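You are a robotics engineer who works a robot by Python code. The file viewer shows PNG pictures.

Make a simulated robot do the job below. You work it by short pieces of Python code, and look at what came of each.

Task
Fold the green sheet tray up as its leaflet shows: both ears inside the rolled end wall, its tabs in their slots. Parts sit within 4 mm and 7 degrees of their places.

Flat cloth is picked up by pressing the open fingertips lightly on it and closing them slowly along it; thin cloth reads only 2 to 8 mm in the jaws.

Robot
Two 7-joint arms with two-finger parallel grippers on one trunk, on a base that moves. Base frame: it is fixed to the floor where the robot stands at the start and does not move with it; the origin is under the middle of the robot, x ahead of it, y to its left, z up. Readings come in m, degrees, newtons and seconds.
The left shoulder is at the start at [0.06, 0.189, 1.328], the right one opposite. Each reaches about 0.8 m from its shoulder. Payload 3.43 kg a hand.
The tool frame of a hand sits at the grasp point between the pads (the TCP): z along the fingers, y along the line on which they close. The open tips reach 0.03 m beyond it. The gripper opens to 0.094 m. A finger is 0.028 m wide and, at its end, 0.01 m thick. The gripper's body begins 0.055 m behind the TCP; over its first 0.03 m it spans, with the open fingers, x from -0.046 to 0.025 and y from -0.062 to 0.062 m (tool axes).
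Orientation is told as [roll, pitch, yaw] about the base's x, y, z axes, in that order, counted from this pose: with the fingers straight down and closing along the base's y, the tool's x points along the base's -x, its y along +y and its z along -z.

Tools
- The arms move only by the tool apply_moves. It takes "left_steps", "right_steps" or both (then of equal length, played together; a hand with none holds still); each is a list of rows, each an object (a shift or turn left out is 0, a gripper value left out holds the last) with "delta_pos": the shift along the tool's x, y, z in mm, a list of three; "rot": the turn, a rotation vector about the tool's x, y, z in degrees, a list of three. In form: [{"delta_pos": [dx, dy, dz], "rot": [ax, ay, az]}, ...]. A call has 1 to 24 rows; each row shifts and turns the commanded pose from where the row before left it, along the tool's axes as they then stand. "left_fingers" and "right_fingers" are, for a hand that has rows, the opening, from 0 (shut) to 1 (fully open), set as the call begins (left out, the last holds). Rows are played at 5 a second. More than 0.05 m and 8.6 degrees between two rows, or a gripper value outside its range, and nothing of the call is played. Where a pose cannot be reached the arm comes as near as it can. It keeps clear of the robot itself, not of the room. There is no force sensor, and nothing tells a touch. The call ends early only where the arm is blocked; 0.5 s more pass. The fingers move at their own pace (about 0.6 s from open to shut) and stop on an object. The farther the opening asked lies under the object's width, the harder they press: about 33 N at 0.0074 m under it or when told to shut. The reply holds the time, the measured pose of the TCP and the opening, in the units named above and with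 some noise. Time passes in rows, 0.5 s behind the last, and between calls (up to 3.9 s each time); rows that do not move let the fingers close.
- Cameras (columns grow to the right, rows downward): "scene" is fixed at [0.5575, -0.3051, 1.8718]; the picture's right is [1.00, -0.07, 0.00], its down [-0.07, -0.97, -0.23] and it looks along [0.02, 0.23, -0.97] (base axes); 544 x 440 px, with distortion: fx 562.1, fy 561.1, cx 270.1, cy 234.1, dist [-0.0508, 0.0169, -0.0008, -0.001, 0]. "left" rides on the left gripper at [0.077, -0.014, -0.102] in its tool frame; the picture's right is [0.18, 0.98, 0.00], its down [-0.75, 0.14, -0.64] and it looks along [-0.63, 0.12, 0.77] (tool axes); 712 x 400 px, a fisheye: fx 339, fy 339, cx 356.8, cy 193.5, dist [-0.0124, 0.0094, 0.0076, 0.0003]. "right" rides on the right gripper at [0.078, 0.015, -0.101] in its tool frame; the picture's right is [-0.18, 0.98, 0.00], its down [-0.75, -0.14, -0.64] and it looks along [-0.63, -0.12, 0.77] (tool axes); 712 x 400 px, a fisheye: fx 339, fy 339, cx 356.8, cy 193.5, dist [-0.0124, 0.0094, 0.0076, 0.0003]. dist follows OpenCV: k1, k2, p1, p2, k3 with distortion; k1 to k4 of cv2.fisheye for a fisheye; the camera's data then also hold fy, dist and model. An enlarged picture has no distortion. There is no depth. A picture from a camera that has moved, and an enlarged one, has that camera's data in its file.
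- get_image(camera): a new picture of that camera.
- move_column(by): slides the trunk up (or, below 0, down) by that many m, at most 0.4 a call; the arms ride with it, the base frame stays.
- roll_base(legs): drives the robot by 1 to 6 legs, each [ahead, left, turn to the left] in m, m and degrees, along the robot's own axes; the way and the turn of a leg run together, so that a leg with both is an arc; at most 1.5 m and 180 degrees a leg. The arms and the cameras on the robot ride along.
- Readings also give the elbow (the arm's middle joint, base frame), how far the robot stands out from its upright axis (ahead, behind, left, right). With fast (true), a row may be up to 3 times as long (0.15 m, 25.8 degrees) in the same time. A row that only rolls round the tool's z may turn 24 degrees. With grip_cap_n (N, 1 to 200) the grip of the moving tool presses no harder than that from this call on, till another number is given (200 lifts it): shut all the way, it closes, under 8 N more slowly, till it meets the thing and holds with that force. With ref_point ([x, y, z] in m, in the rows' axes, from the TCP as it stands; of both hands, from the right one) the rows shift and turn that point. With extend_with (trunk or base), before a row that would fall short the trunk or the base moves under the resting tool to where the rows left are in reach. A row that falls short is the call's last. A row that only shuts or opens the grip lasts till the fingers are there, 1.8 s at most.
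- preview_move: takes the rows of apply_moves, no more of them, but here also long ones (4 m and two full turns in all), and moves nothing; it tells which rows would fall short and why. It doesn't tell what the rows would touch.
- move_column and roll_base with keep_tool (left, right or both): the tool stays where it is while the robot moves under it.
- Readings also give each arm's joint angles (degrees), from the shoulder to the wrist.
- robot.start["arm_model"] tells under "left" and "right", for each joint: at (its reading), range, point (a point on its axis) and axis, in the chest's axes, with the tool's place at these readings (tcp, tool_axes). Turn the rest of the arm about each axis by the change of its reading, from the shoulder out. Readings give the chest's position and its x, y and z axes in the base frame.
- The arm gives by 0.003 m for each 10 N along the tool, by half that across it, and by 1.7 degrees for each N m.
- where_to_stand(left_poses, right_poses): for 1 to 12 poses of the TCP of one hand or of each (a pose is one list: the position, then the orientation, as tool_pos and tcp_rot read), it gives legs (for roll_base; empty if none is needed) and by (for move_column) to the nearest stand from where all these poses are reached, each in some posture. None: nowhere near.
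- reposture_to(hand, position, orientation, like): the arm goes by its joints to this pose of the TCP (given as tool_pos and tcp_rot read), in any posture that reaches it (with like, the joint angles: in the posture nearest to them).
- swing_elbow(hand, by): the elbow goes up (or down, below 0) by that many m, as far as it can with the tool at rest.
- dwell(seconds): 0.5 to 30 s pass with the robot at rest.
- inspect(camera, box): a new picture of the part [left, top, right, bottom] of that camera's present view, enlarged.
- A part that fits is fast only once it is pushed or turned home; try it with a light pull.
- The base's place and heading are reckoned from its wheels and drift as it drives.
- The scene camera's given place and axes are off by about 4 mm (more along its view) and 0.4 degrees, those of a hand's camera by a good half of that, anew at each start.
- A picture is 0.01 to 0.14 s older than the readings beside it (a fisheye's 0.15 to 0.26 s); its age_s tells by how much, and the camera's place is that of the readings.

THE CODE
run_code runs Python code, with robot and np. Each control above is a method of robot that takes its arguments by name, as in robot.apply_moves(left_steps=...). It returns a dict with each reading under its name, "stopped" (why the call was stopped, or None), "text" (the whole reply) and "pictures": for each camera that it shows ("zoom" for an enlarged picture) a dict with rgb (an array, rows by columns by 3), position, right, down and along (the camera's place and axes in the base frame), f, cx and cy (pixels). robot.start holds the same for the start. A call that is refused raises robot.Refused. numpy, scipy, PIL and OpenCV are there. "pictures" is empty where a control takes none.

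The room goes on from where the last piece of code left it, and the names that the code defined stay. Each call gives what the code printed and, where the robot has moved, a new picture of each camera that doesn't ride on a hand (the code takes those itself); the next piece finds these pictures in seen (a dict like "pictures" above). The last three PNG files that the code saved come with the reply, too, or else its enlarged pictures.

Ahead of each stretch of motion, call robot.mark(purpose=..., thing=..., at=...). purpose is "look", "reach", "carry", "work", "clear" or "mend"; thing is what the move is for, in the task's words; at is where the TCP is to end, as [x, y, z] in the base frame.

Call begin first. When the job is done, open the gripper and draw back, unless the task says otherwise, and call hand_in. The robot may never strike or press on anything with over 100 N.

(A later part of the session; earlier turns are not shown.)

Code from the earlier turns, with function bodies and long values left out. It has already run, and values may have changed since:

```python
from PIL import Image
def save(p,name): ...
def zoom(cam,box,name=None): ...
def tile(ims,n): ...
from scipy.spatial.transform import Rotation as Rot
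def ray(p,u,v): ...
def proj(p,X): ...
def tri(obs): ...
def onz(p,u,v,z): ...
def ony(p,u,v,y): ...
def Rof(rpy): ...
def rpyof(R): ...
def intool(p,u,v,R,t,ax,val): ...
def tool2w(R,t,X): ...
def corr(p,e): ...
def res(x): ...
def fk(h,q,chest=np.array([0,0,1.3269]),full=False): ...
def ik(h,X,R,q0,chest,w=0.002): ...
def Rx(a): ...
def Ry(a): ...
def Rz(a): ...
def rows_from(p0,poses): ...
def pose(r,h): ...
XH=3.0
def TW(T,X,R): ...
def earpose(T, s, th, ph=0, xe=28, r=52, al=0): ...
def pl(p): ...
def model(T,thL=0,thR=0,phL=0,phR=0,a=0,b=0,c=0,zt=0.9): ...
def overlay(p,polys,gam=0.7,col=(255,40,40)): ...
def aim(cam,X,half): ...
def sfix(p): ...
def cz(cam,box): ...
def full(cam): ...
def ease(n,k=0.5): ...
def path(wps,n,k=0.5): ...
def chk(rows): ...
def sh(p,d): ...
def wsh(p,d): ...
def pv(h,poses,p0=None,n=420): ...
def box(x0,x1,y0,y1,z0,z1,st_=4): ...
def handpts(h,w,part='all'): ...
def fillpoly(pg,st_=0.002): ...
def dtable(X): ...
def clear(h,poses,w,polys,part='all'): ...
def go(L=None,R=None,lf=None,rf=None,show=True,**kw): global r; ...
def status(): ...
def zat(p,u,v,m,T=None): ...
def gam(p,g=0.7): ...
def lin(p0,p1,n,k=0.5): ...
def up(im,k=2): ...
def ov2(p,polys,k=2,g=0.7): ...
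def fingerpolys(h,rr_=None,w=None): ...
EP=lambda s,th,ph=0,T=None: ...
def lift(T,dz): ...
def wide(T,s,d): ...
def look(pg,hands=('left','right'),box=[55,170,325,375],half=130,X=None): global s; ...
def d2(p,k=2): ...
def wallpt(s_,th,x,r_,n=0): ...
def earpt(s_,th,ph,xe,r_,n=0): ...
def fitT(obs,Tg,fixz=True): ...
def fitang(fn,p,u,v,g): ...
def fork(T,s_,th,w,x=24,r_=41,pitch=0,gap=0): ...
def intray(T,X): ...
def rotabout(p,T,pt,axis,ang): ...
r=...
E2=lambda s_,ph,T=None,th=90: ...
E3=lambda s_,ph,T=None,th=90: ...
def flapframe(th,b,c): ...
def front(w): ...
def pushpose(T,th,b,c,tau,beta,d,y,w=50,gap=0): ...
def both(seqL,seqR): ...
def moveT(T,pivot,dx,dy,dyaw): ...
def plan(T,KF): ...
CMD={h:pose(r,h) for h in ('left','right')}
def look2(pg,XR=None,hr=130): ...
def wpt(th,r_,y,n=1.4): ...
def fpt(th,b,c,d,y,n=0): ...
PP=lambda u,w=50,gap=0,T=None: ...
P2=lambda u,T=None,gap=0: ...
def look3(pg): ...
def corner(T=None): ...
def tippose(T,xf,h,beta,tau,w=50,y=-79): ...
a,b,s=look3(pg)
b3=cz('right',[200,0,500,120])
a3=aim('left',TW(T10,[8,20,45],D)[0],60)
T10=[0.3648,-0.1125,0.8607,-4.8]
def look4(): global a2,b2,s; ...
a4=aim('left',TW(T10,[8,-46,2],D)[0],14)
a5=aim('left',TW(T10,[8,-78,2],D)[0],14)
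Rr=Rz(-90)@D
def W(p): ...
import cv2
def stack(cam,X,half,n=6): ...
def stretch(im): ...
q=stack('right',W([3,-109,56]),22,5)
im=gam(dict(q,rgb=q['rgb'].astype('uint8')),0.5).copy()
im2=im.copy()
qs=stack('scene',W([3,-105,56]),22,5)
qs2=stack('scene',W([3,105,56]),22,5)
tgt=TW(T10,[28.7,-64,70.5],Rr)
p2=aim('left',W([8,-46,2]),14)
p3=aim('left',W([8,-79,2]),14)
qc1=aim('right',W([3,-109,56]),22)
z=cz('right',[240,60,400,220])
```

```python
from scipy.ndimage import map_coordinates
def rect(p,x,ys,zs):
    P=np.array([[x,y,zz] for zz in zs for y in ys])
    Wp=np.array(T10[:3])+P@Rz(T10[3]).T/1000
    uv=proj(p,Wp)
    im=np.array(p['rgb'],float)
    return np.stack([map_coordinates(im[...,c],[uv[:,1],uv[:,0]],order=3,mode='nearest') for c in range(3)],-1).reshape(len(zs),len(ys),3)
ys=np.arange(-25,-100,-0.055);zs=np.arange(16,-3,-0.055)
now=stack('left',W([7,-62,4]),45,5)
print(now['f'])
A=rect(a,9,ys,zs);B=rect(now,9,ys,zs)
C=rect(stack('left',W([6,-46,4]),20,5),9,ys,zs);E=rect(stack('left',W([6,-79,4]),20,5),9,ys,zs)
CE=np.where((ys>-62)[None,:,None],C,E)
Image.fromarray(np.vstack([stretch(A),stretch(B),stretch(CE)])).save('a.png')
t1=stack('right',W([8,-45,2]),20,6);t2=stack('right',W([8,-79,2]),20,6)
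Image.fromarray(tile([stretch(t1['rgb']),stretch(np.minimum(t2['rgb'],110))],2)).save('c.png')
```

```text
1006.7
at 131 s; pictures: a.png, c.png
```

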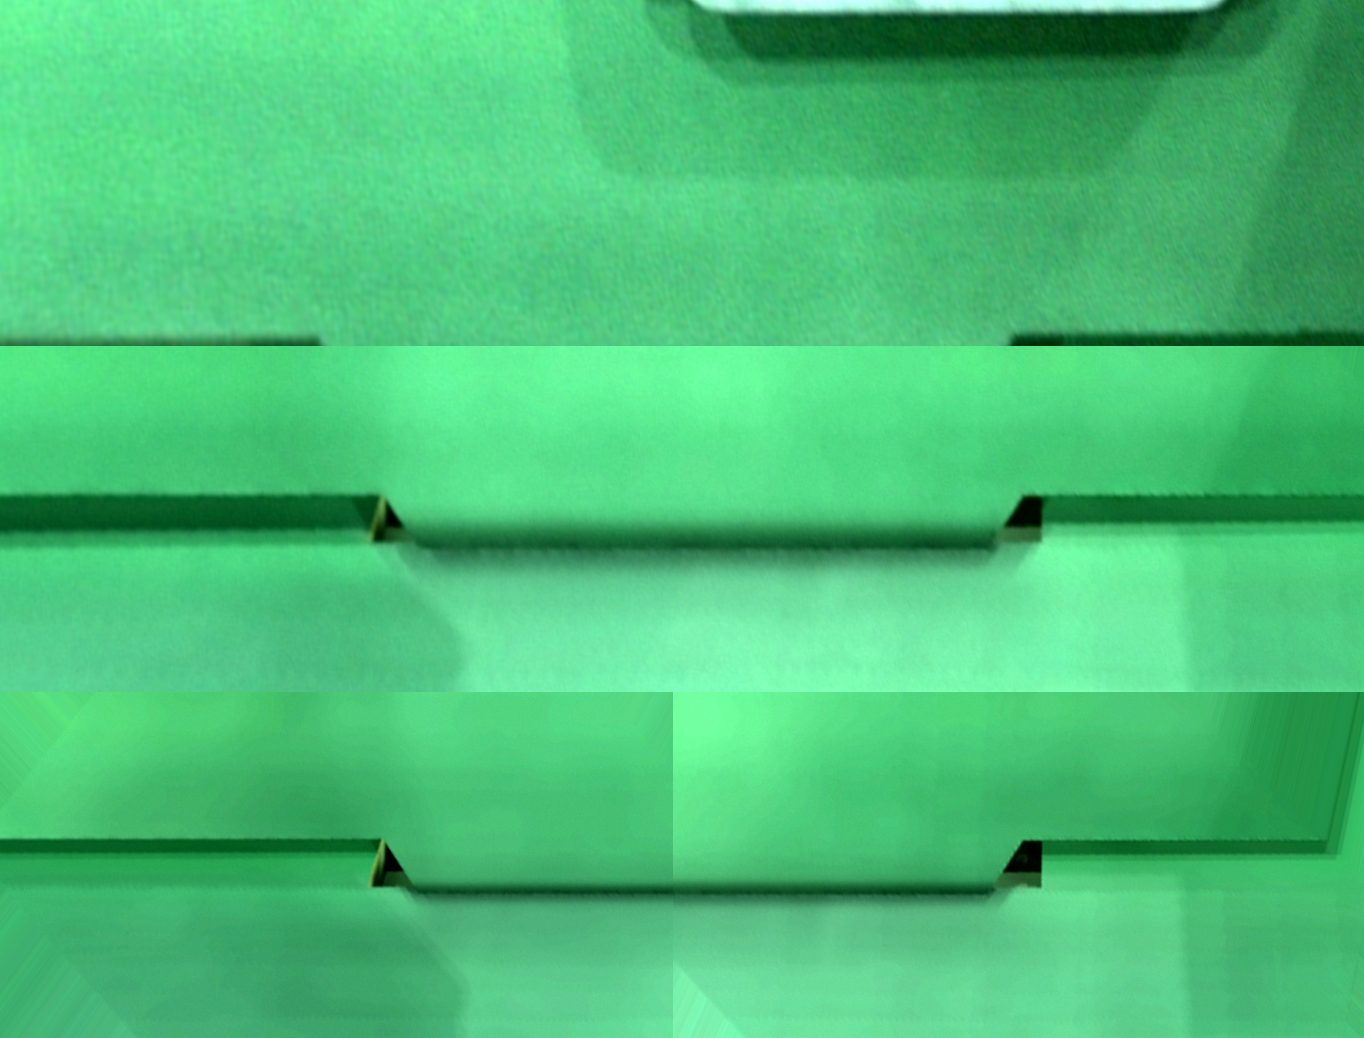

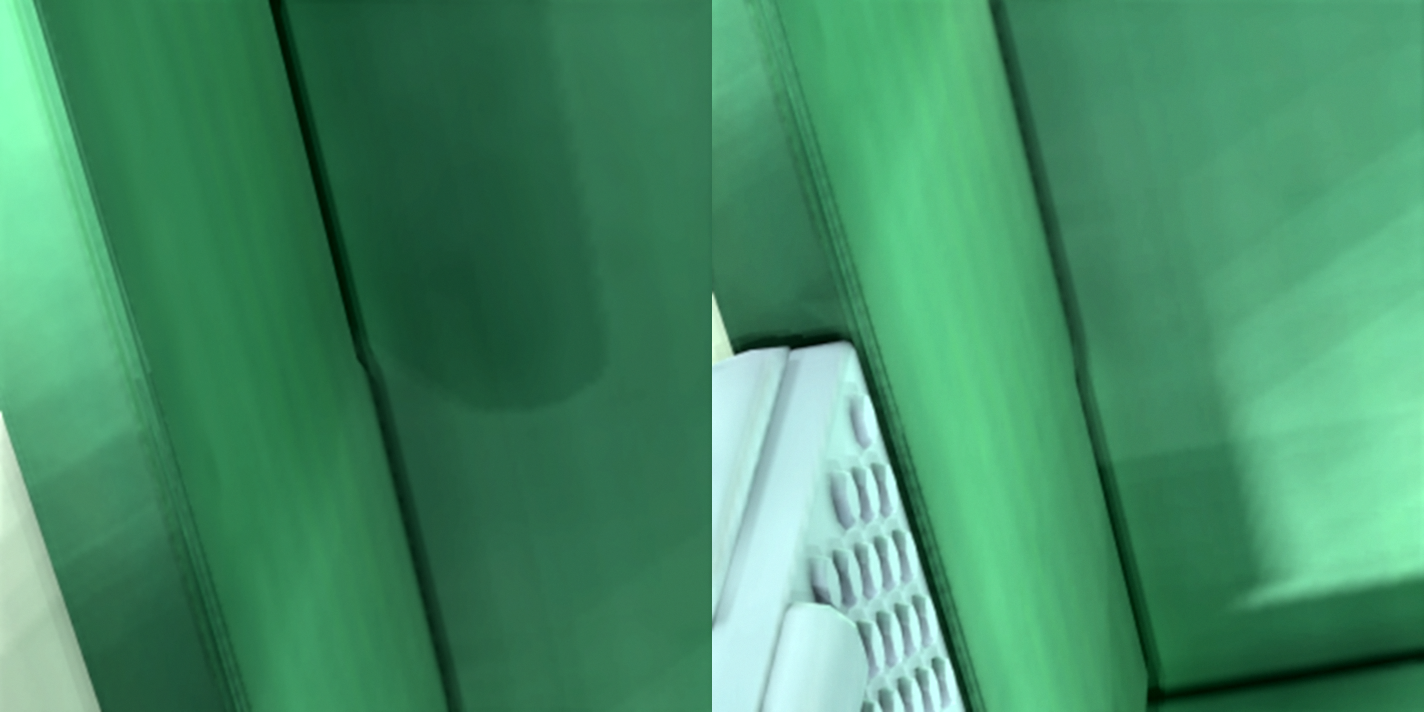

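```python
Xc,Rc=CMD['right']
CMD['right']=(Xc+np.array([-2.2,0.5,3.8])/1000,Rot.from_rotvec(np.radians([-0.2,-1.2,0.3])).as_matrix()@Rc)
print(intray(T10,CMD['right'][0]),XH)
Y=-27
tp=lambda xf,h,b,y=Y: tippose(T10,xf,h,b,0,36,y)
s1=path([CMD['right'],TW(T10,[25,-62,93],Rr),tp(26,64,-3,-45),tp(18,38,-7,-30),tp(12,12,-8)],14)
s2=lin(s1[-1],tp(4,12.5,-8),4)
for p in s1+s2:
    X,R=p
    print(intray(T10,X),'front tip',intray(T10,X+R@np.array([0,18,30])/1000),'rear tip',intray(T10,X+R@np.array([0,-18,30])/1000))
print(robot.preview_move(right_steps=rows_from(CMD['right'],s1+s2))['text'])
```

```text
[ 26.5 -63.7  74.3] 3.0
[ 26.4 -63.6  80.1] front tip [ 44.9 -63.6  50.5] rear tip [  8.9 -63.7  49.8]
[ 26.  -63.2  86.9] front tip [ 44.4 -63.2  57.1] rear tip [  8.4 -63.2  56.7]
[ 25.3 -62.4  92.2] front tip [ 43.4 -62.4  62.3] rear tip [  7.4 -62.4  62.1]
[ 23.  -60.1  93.7] front tip [ 40.8 -60.   63.5] rear tip [  4.8 -60.   63.9]
[ 16.5 -53.5  94.5] front tip [ 33.6 -53.5  64. ] rear tip [ -2.3 -53.5  65. ]
[ 10.2 -46.   94.9] front tip [ 26.7 -46.   64.1] rear tip [ -9.2 -46.   65.8]
[  7.7 -40.5  92.4] front tip [ 23.6 -40.5  61.2] rear tip [-12.3 -40.5  63.8]
[  6.1 -35.4  84.7] front tip [ 21.2 -35.4  53.1] rear tip [-14.7 -35.4  56.5]
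[  4.7 -31.5  75.3] front tip [ 19.2 -31.5  43.4] rear tip [-16.6 -31.5  47.5]
[  3.3 -29.5  67.4] front tip [ 17.4 -29.5  35.4] rear tip [-18.3 -29.5  39.9]
[  1.8 -28.2  60.5] front tip [ 15.7 -28.2  28.4] rear tip [-20.  -28.2  33.1]
[  0.4 -27.4  54.1] front tip [ 14.2 -27.4  21.9] rear tip [-21.5 -27.4  26.8]
[ -0.7 -27.   48.5] front tip [ 12.9 -27.   16.3] rear tip [-22.7 -27.   21.3]
[ -1.6 -27.   44.2] front tip [ 12. -27.  12.] rear tip [-23.6 -27.   17. ]
[ -3.3 -27.   44.3] front tip [ 10.4 -27.   12.1] rear tip [-25.3 -27.   17.1]
[ -5.6 -27.   44.5] front tip [  8.  -27.   12.2] rear tip [-27.6 -27.   17.3]
[ -8.  -27.   44.6] front tip [  5.6 -27.   12.4] rear tip [-30.  -27.   17.4]
[ -9.6 -27.   44.7] front tip [  4.  -27.   12.5] rear tip [-31.6 -27.   17.5]
every row is in reach
at 131 s; pictures: scene
```

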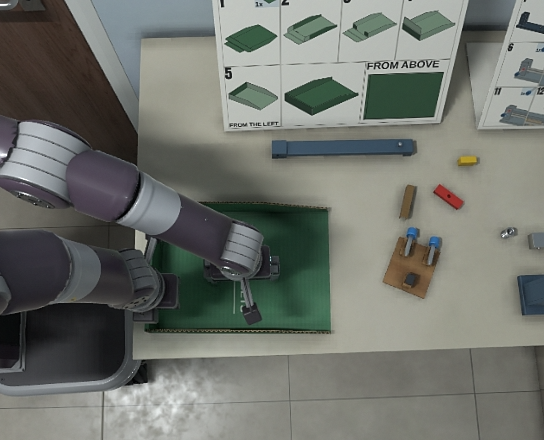

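```python
robot.mark(purpose='work',thing='flap of the rolled end wall: push its tabs into their slots',at=[float(v) for v in s2[-1][0]])
go(R=s1+s2)
def tips():
    X,R=pose(r,'right');w=r['right_gripper_width']*500;X=X-[0,0,0.0013]
    print('front tip',intray(T10,X+R@np.array([0,w,30])/1000),'rear tip',intray(T10,X+R@np.array([0,-w,30])/1000))
def tabview(n=3):
    C=rect(stack('left',W([6,-46,4]),20,n),9,ys,zs);E=rect(stack('left',W([6,-79,4]),20,n),9,ys,zs)
    return np.where((ys>-62)[None,:,None],C,E)
tips()
V1=tabview()
Image.fromarray(np.vstack([stretch(CE),stretch(np.minimum(V1,CE.max()))])).save('a.png')
Image.fromarray(tile([gam(aim('left',W([6,-55,20]),90),0.5),gam(cz('right',[220,0,480,220]),0.5)],2)).save('c.png')
```

```text
left [ 0.527  -0.1328  0.8931] [-0.1, -0.1, 88.1] err mm [ 1.1 -0.1  7.4] deg [-0.2 -0.2 -0. ] w 0.0937 [-21.2, 89.8, -5.8, 49.1, -0.2, 47.0, 109.5] elb [0.3174, -0.0527, 1.2587]
right [ 0.3572 -0.1375  0.9063] [-7.1, -0.1, -94.9] err mm [4.3 1.1 0.9] deg [-0.2 -0.9 -0.1] w 0.037 [-26.1, 71.7, -8.6, 103.9, 10.5, 19.5, 110.8] elb [0.2944, -0.178, 1.3678]
t 135.8 chest [-0.039, -0.1279, 1.2752]
front tip [  9.2 -25.6  12.2] rear tip [-27.5 -25.6  16.8]
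at 136 s; pictures: scene, a.png, c.png
```

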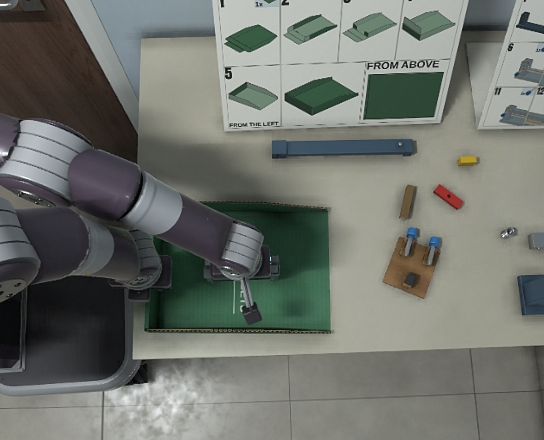

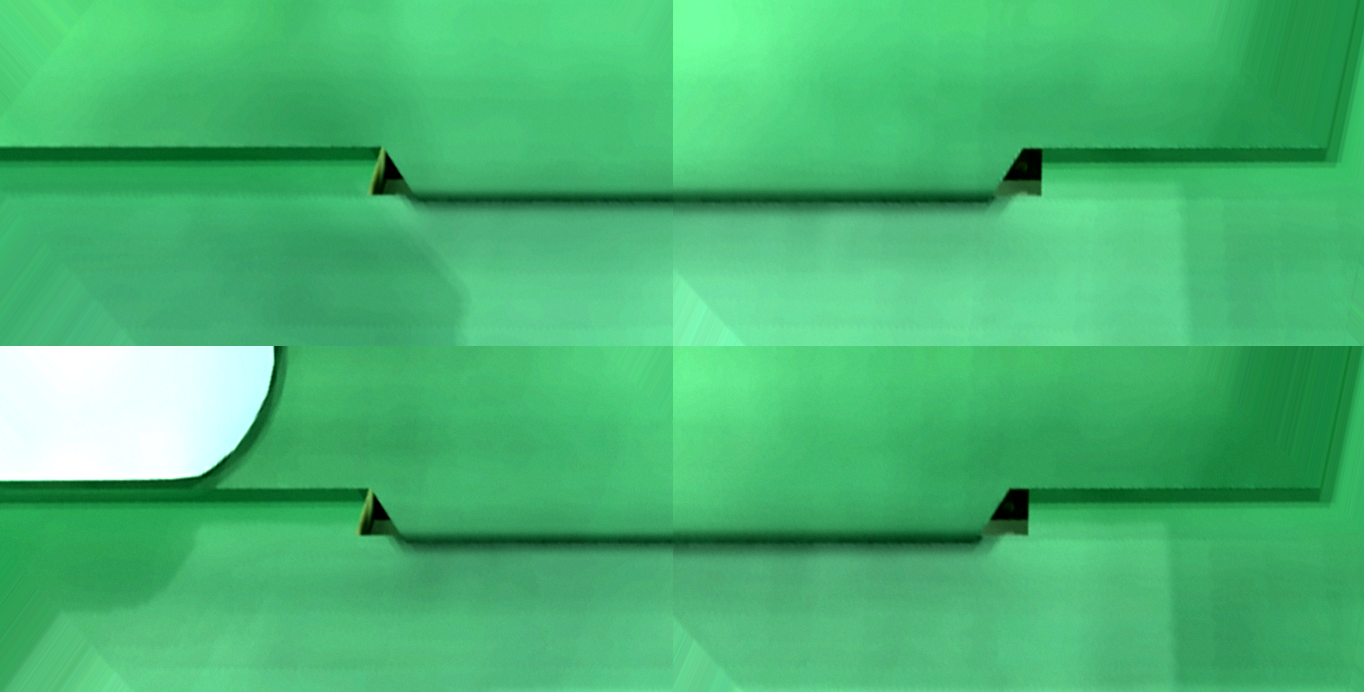

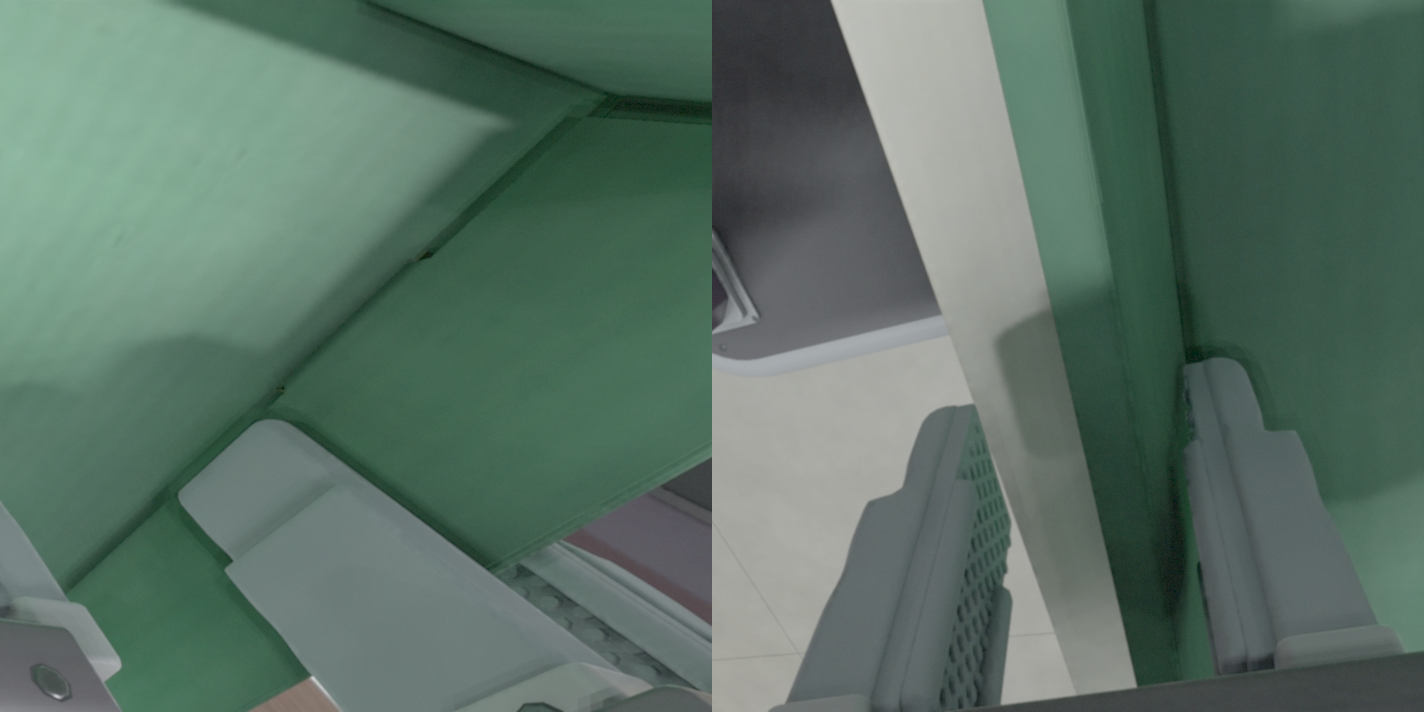

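```python
zs2=np.arange(4,-15,-0.055)
A=rect(a,9,ys,zs2)
Image.fromarray(np.vstack([stretch(A),stretch(rect(now,9,ys,zs))])).save('a.png')
def prof(im,y0,y1):
    m=(ys<=y0)&(ys>=y1);return im[:,m].mean(1)
import io
for nm,im,zz in (('stalled',A,zs2),('now',rect(now,9,ys,zs),zs),('hi',CE,zs)):
    for lab,(y0,y1) in (('sh1',(-30,-40)),('tab',(-52,-72)),('sh2',(-86,-96))):
        g=prof(im,y0,y1)[:,1];d=np.diff(g)
        i=np.argmin(d);j=np.argmax(d);k=np.argmin(g)
        print(nm,lab,'fall z',round(zz[i],2),'rise z',round(zz[j],2),'min z',round(zz[k],2))
```

```text
stalled sh1 fall z -2.55 rise z -6.45 min z -3.54
stalled tab fall z -4.36 rise z -6.89 min z -6.62
stalled sh2 fall z -2.33 rise z -5.3 min z -4.25
now sh1 fall z 7.86 rise z 5.88 min z 6.21
now tab fall z 6.27 rise z 4.84 min z 5.06
now sh2 fall z 7.86 rise z 6.32 min z 6.6
hi sh1 fall z 7.97 rise z 7.2 min z 7.37
hi tab fall z 5.5 rise z 4.95 min z 5.0
hi sh2 fall z 7.92 rise z 7.15 min z 7.75
at 136 s; pictures: a.png
```

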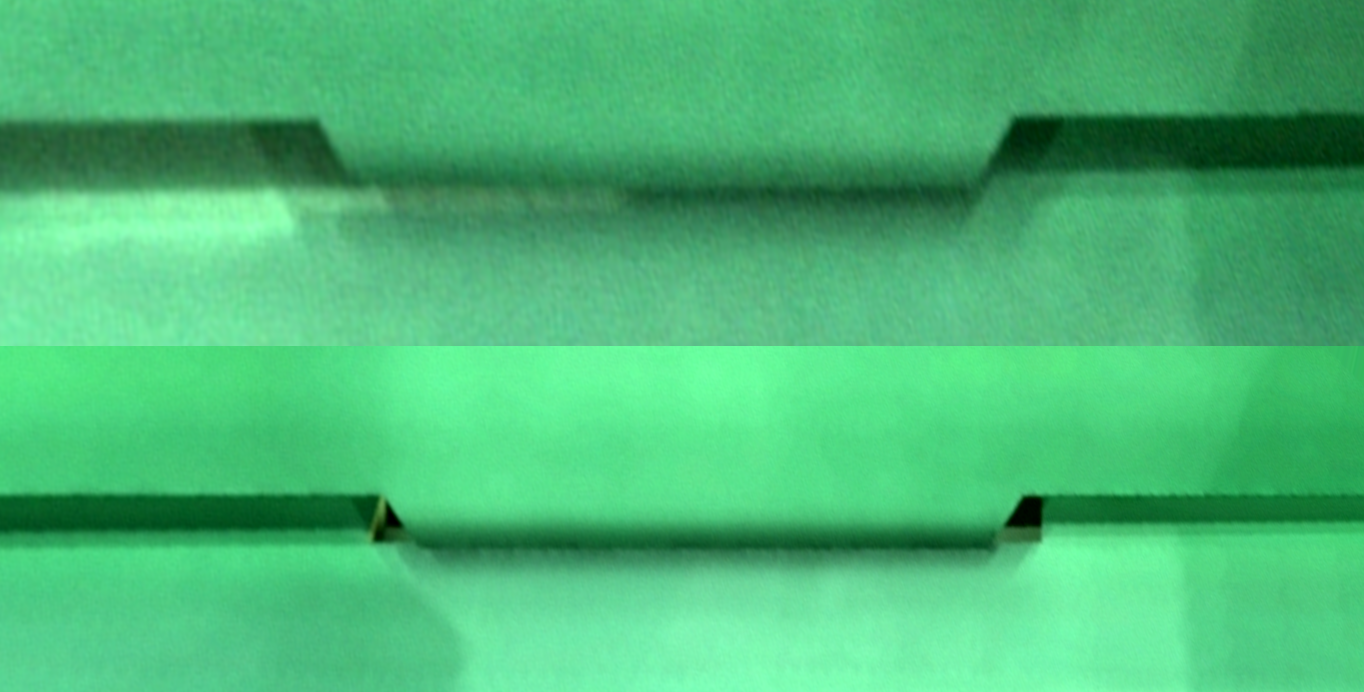

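```python
L1=wsh(CMD['left'],[0,0,-4])
go(L=lin(CMD['left'],L1,2)+[L1,L1],R=[CMD['right']]+lin(CMD['right'],tp(1.5,17,-8),3))
tips()
V2=tabview()
Image.fromarray(np.vstack([stretch(np.minimum(V1,CE.max())),stretch(np.minimum(V2,CE.max()))])).save('a.png')
Image.fromarray(tile([gam(aim('left',W([6,-55,20]),90),0.5),gam(cz('right',[220,0,480,220]),0.5)],2)).save('c.png')
```

```text
left [ 0.5253 -0.1325  0.8929] [-0.1, -0.1, 88.1] err mm [-0.6  0.2 11.2] deg [-0.2 -0.2 -0. ] w 0.0937 [-21.2, 89.9, -5.8, 48.9, -0.2, 47.1, 109.4] elb [0.3174, -0.0527, 1.2587]
right [ 0.3551 -0.1367  0.9096] [-6.9, -0.1, -94.8] err mm [ 4.7  1.7 -0.3] deg [-0.2 -1.1  0. ] w 0.0374 [-26.3, 70.9, -8.4, 104.7, 10.7, 19.1, 110.8] elb [0.2918, -0.181, 1.3683]
t 137.0 chest [-0.0395, -0.1276, 1.2752]
front tip [  7.3 -25.   15.6] rear tip [-29.8 -25.   20.1]
at 137 s; pictures: scene, a.png, c.png
```

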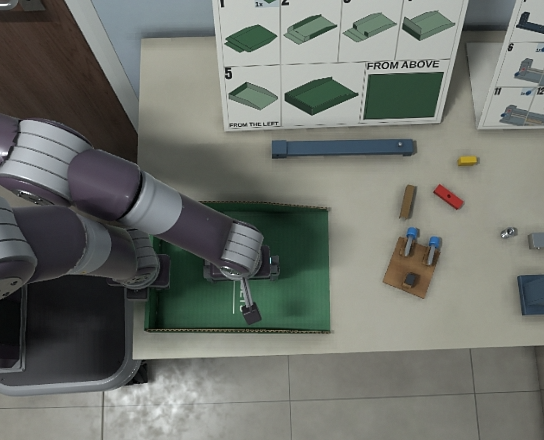

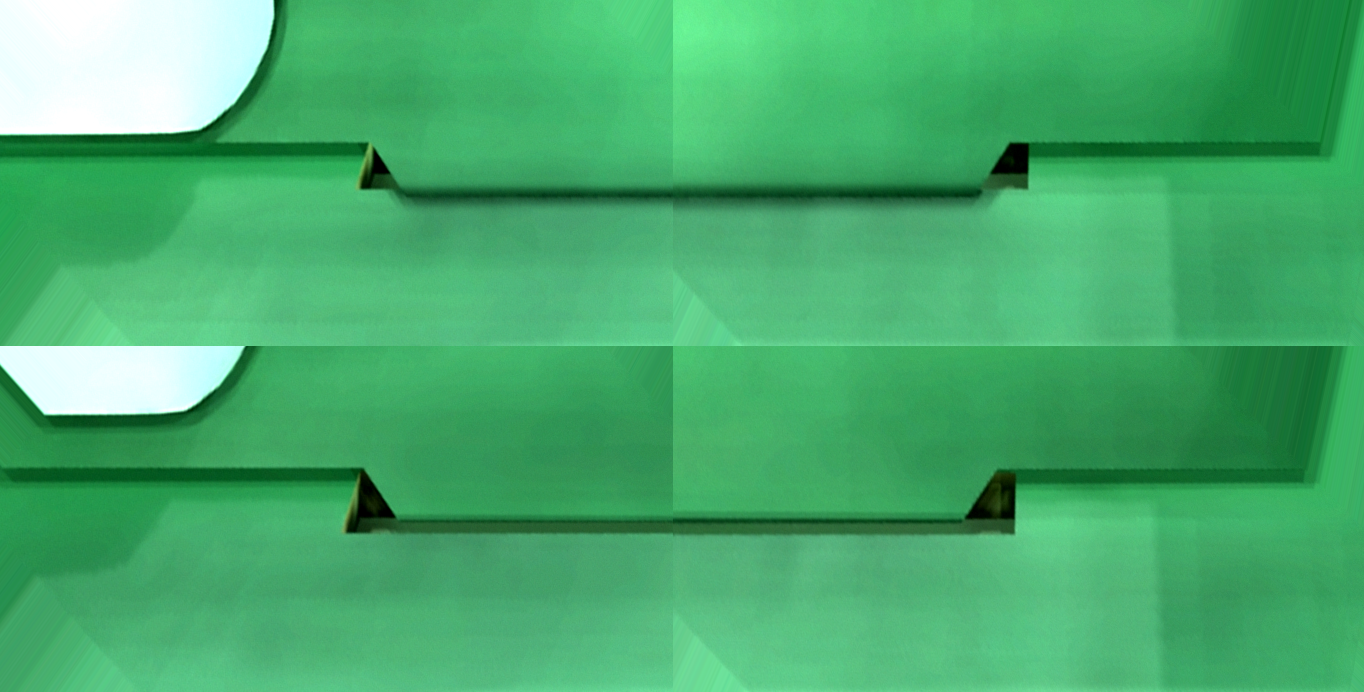

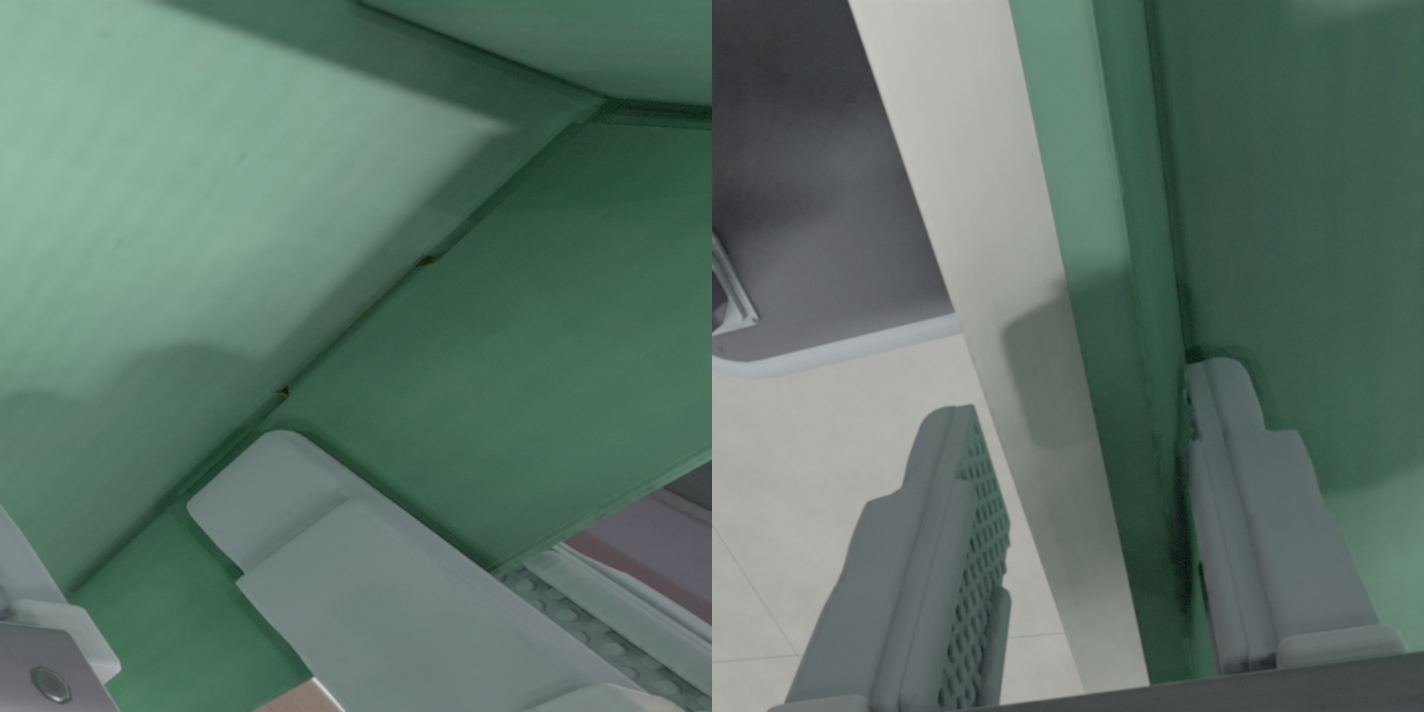

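```python
go(R=lin(CMD['right'],tp(0.5,6.5,-8),4))
tips()
V3=tabview()
Image.fromarray(np.vstack([stretch(np.minimum(V2,CE.max())),stretch(np.minimum(V3,CE.max()))])).save('a.png')
t1=stack('right',W([8,-79,2]),20,4);t2=stack('right',W([3,-109,56]),22,4)
Image.fromarray(tile([gam(aim('left',W([6,-55,20]),90),0.5),gam(cz('right',[220,0,480,220]),0.5),stretch(t1['rgb']),stretch(t2['rgb'])],2)).save('c.png')
```

```text
left [ 0.5252 -0.1325  0.8929] [-0.1, -0.1, 88.1] err mm [-0.7  0.2 11.2] deg [-0.2 -0.2 -0. ] w 0.0937 [-21.2, 90.2, -6.0, 48.5, -0.2, 47.3, 109.4] elb [0.3173, -0.0525, 1.2553]
right [ 0.3552 -0.1345  0.9038] [-6.4, 0.0, -94.8] err mm [5.8 3.8 4.4] deg [-0.1 -1.6 -0. ] w 0.0369 [-26.4, 71.7, -8.1, 104.1, 10.8, 18.2, 110.8] elb [0.2938, -0.18, 1.365]
t 138.2 chest [-0.0401, -0.1269, 1.2759]
front tip [  7.3 -22.7   9.9] rear tip [-29.4 -22.7  14. ]
at 138 s; pictures: scene, a.png, c.png
```

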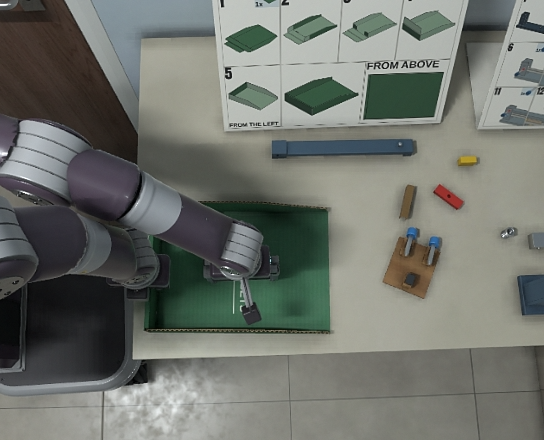

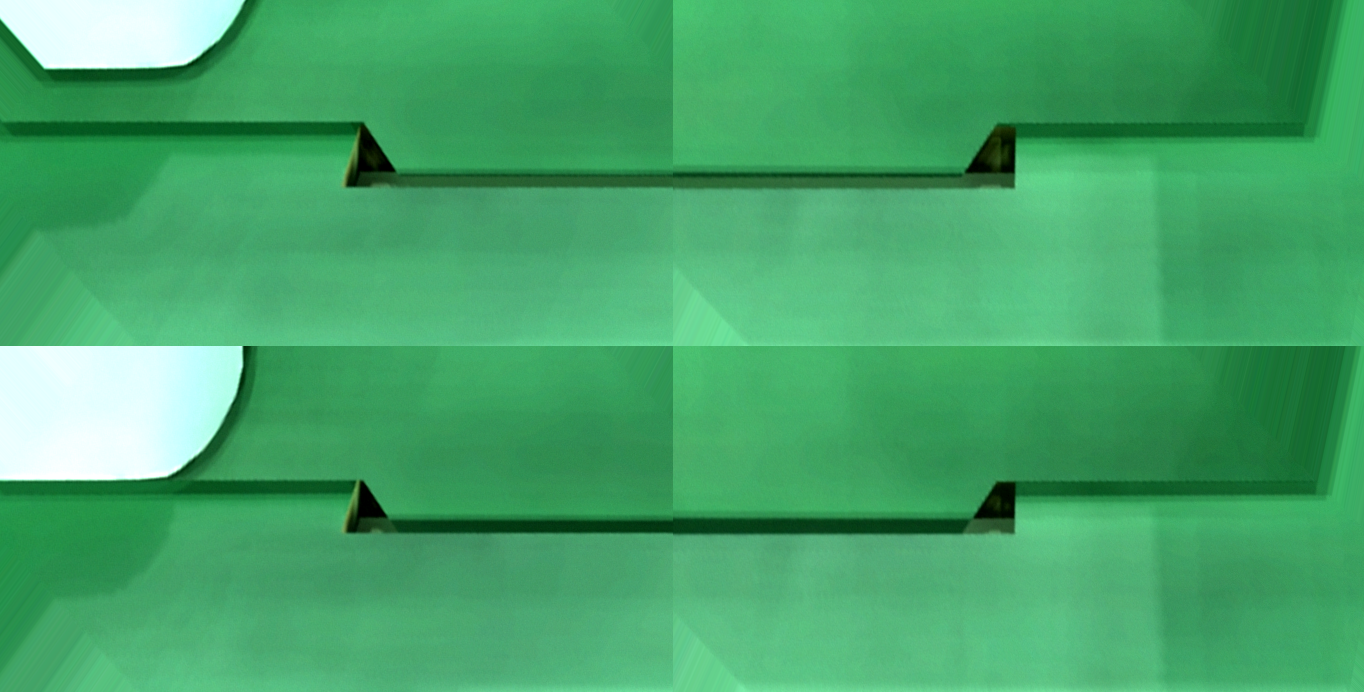

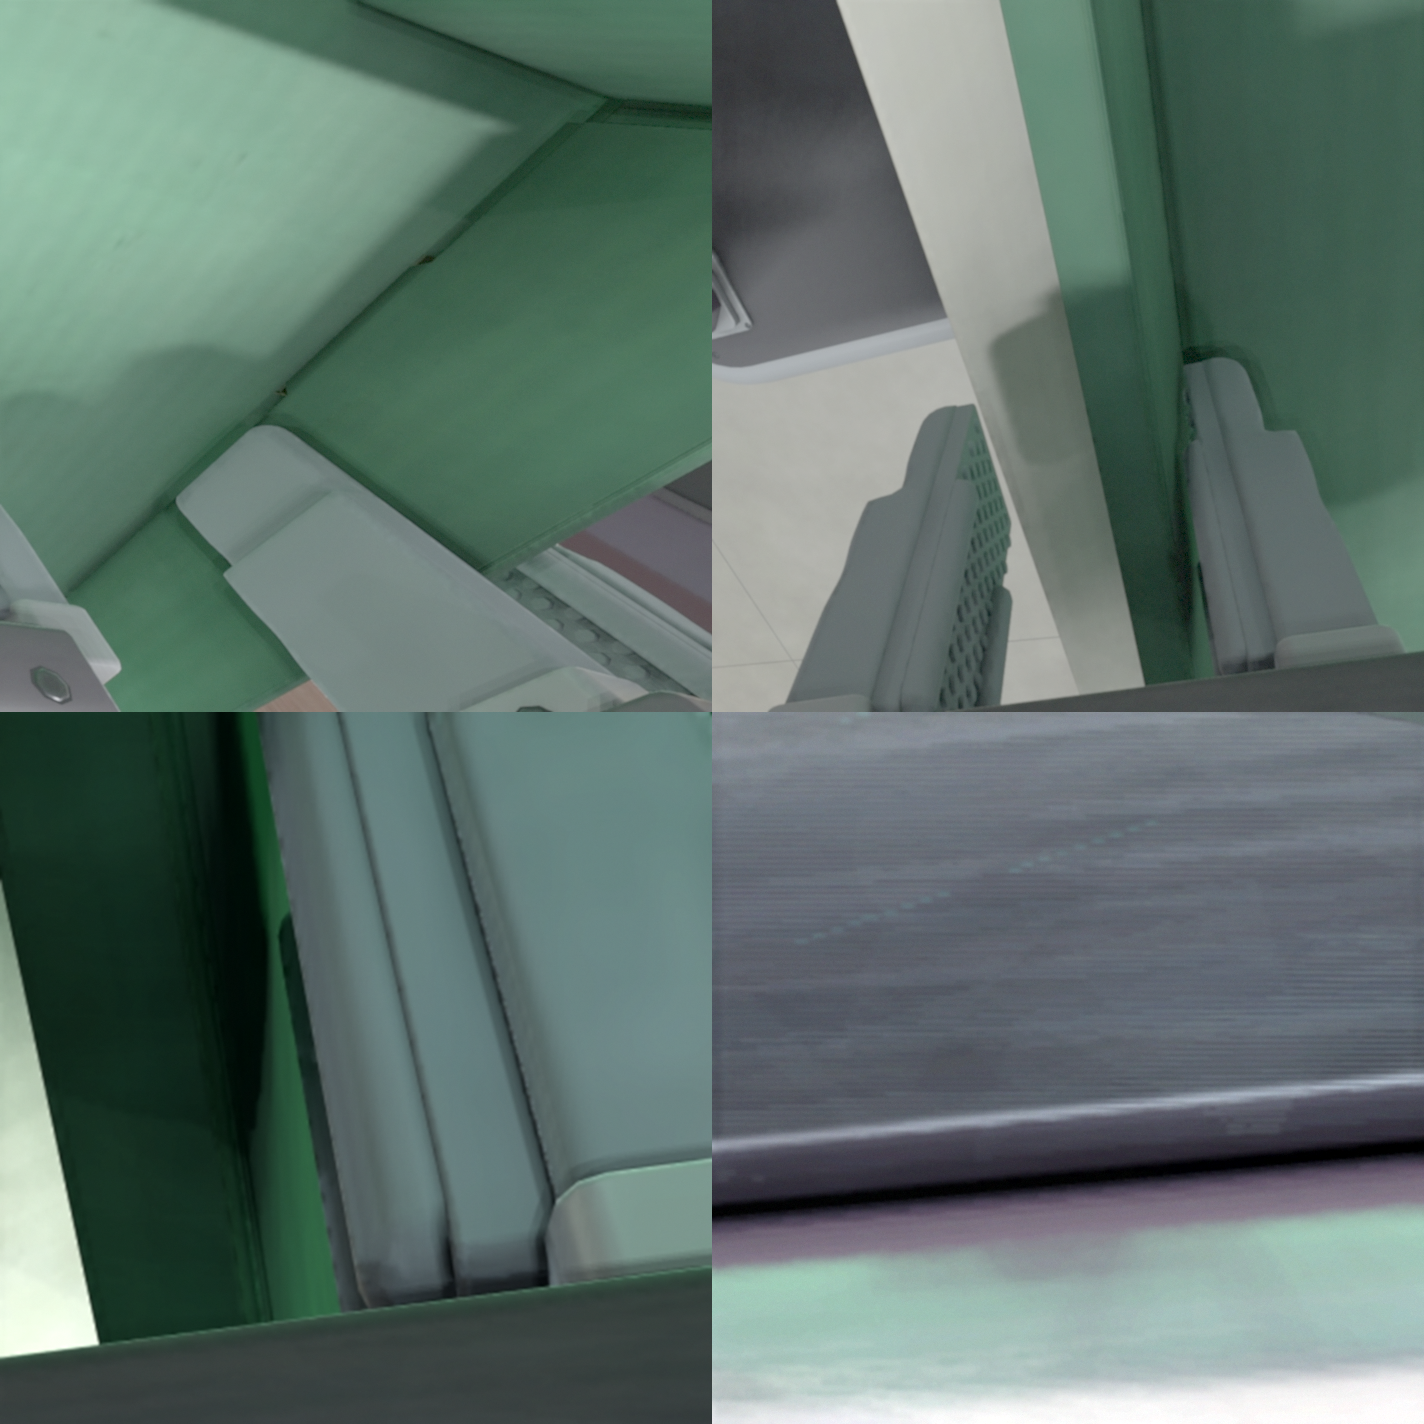

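```python
go(R=lin(CMD['right'],tp(13,7,-8),4))
tips()
V4=tabview()
Image.fromarray(np.vstack([stretch(np.minimum(V,CE.max())) for V in (V1,V3,V4)])).save('a.png')
Image.fromarray(tile([gam(aim('left',W([6,-55,20]),90),0.5),gam(cz('right',[220,0,480,220]),0.5)],2)).save('c.png')
```

```text
left [ 0.5252 -0.1325  0.893 ] [-0.1, -0.1, 88.1] err mm [-0.7  0.2 11.3] deg [-0.2 -0.2 -0. ] w 0.0937 [-21.1, 90.5, -6.1, 48.0, -0.1, 47.6, 109.3] elb [0.3172, -0.0527, 1.2535]
right [ 0.363  -0.1378  0.9016] [-8.0, -0.2, -94.9] err mm [1.1 1.6 1.7] deg [-0.2  0.  -0.1] w 0.0352 [-25.5, 73.3, -8.7, 101.0, 10.2, 21.8, 110.6] elb [0.2998, -0.1836, 1.355]
t 139.9 chest [-0.0405, -0.1267, 1.2756]
front tip [ 13.6 -25.5   7.4] rear tip [-21.3 -25.4  12.3]
at 140 s; pictures: scene, a.png, c.png
```

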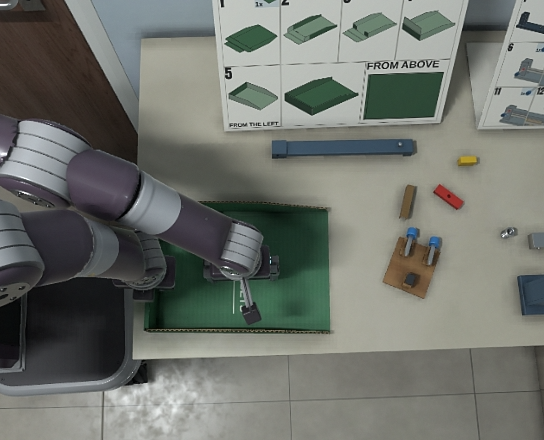

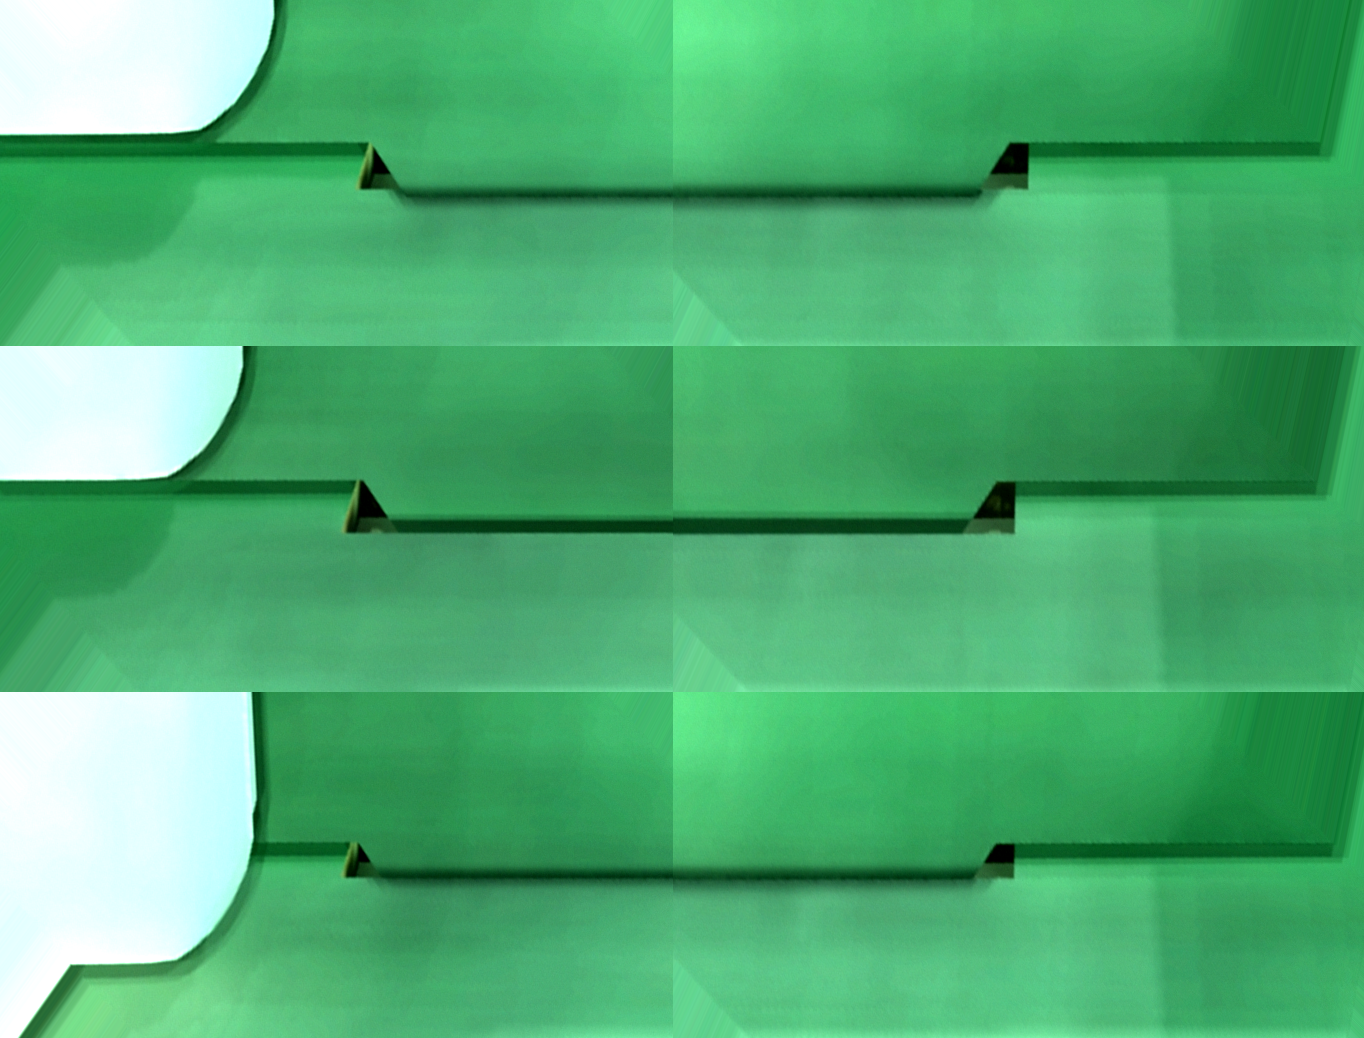

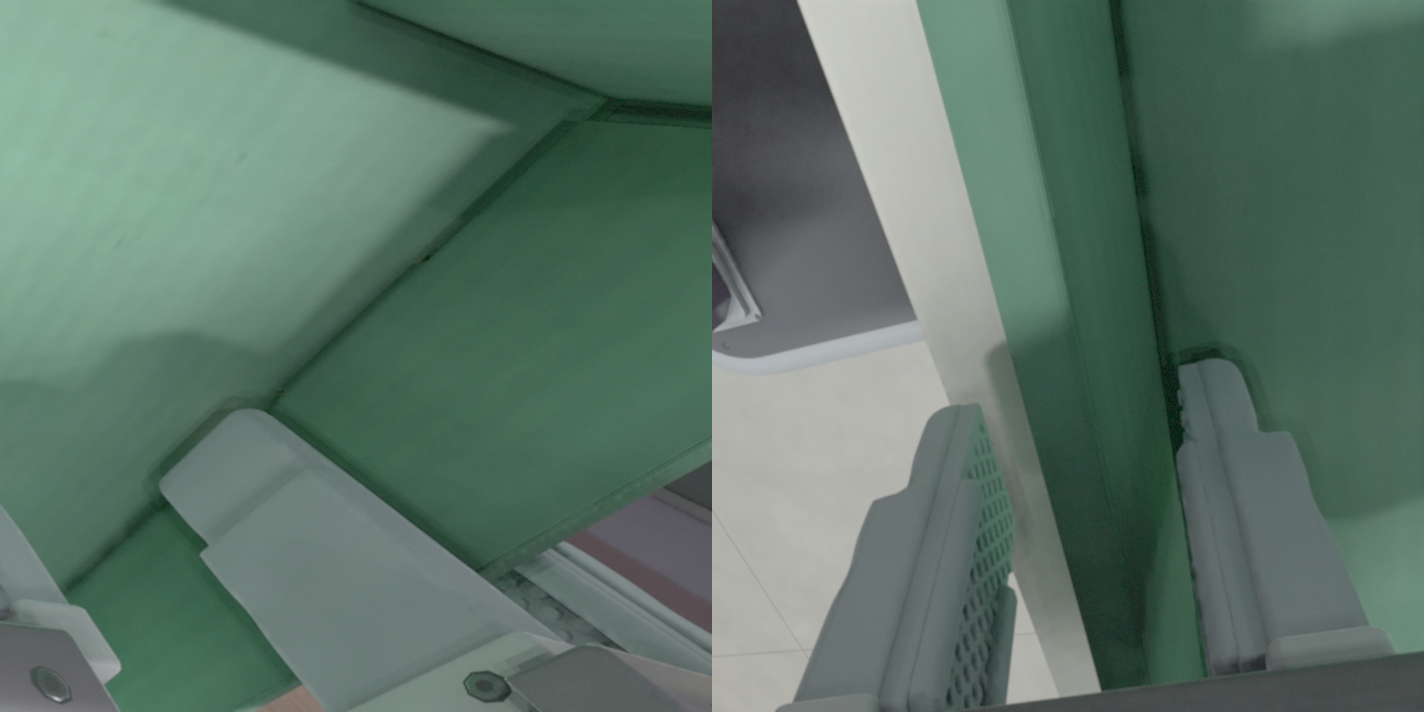

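```python
s3=path([CMD['right'],tp(18,38,-6),tp(25,64,-3),TW(T10,[25.5,Y,93.5],Rr)],11)
s4=lin(s3[-1],TW(T10,[26,Y,76],Rr),6)
for p in s3+s4:
    X,R=p
    print('front tip',intray(T10,X+R@np.array([0,18,30])/1000),'rear tip',intray(T10,X+R@np.array([0,-18,30])/1000))
print(robot.preview_move(right_steps=rows_from(CMD['right'],s3+s4))['text'])
```

```text
front tip [ 13.5 -27.   11.3] rear tip [-22.2 -27.   16.2]
front tip [ 14.3 -27.   17. ] rear tip [-21.4 -27.   21.7]
front tip [ 15.4 -27.   24. ] rear tip [-20.4 -27.   28.4]
front tip [ 16.8 -27.   31.8] rear tip [-19.  -27.   35.8]
front tip [ 18.4 -27.   40.2] rear tip [-17.4 -27.   43.8]
front tip [ 20.2 -27.   50.9] rear tip [-15.7 -27.   54.1]
front tip [ 22.4 -27.   60.4] rear tip [-13.5 -27.   62.9]
front tip [ 25.3 -27.   64. ] rear tip [-10.7 -27.   65.9]
front tip [ 30.8 -27.   64.2] rear tip [ -5.1 -27.   65.4]
front tip [ 37.8 -27.   64. ] rear tip [  1.8 -27.   64.5]
front tip [ 43.5 -27.   63.5] rear tip [  7.5 -27.   63.5]
front tip [ 43.6 -27.   61.4] rear tip [  7.6 -27.   61.4]
front tip [ 43.6 -27.   58.3] rear tip [  7.6 -27.   58.3]
front tip [ 43.8 -27.   54.7] rear tip [  7.7 -27.   54.7]
front tip [ 43.9 -27.   51.2] rear tip [  7.9 -27.   51.2]
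front tip [ 43.9 -27.   48.1] rear tip [  7.9 -27.   48.1]
front tip [ 44. -27.  46.] rear tip [  8. -27.  46.]
right hand would fall short: row 6, 9, 10, 11 (row 6: the arm would meet the other arm; short by 0.009 m and 1.0 degrees; another posture of the arm reaches the last pose; with extend_with the robot looks for a place from which the rows are in reach)
at 140 s; pictures: scene
```

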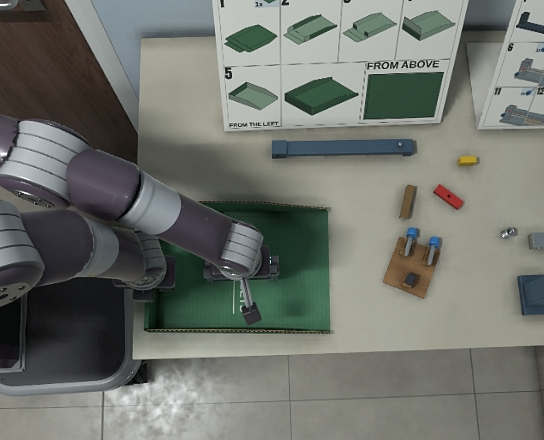

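```python
s3=path([CMD['right'],tp(18,38,-6,-34),tp(25,64,-3,-49),TW(T10,[25.5,-62,93.5],Rr)],11)
s4=lin(s3[-1],TW(T10,[26,-62,76],Rr),6)
for p in (s3+s4)[4:13]:
    X,R=p
    print('front tip',intray(T10,X+R@np.array([0,18,30])/1000),'rear tip',intray(T10,X+R@np.array([0,-18,30])/1000))
robot.mark(purpose='work',thing='rolled end wall: press its tabs home in their slots',at=[float(v) for v in TW(T10,[26,-62,86],Rr)[0]])
if go(R=s3+s4):
    tips()
    V5=tabview()
    Image.fromarray(np.vstack([stretch(np.minimum(V,CE.max())) for V in (V4,V5)])).save('a.png')
    qc2=aim('right',W([3,-109,56]),22);z=cz('right',[240,60,400,220])
    Image.fromarray(tile([gam(qc2,0.5),gam(z,0.5)],2)).save('c.png')
```

```text
front tip [ 19.  -35.9  43.3] rear tip [-16.9 -35.9  46.8]
front tip [ 20.8 -40.3  53.9] rear tip [-15.1 -40.3  56.8]
front tip [ 23.1 -45.5  62. ] rear tip [-12.9 -45.5  64.3]
front tip [ 26.1 -50.5  64.1] rear tip [ -9.8 -50.5  65.8]
front tip [ 31.8 -55.   64.2] rear tip [ -4.2 -55.   65.3]
front tip [ 38.2 -59.   64. ] rear tip [  2.2 -59.   64.5]
front tip [ 43.5 -62.   63.5] rear tip [  7.5 -62.   63.5]
front tip [ 43.6 -62.   61.4] rear tip [  7.6 -62.   61.4]
front tip [ 43.6 -62.   58.3] rear tip [  7.6 -62.   58.3]
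left [ 0.5253 -0.1326  0.893 ] [-0.1, -0.1, 88.1] err mm [-0.6  0.1 11.3] deg [-0.2 -0.2 -0. ] w 0.0937 [-21.1, 91.0, -6.3, 47.4, -0.1, 48.0, 109.2] elb [0.3186, -0.0533, 1.2552]
right [ 0.3855 -0.1751  0.9476] [-0.7, 0.0, -94.9] err mm [-0.   1.4 10.9] deg [ 0.1  0.7 -0.1] w 0.0353 [-20.8, 63.7, -7.4, 109.1, 1.0, 15.3, 114.6] elb [0.2976, -0.2101, 1.4049]
t 143.4 chest [-0.0432, -0.1283, 1.2757]
front tip [ 43.1 -60.7  55.4] rear tip [  7.9 -60.6  55.8]
at 144 s; pictures: scene, a.png, c.png
```

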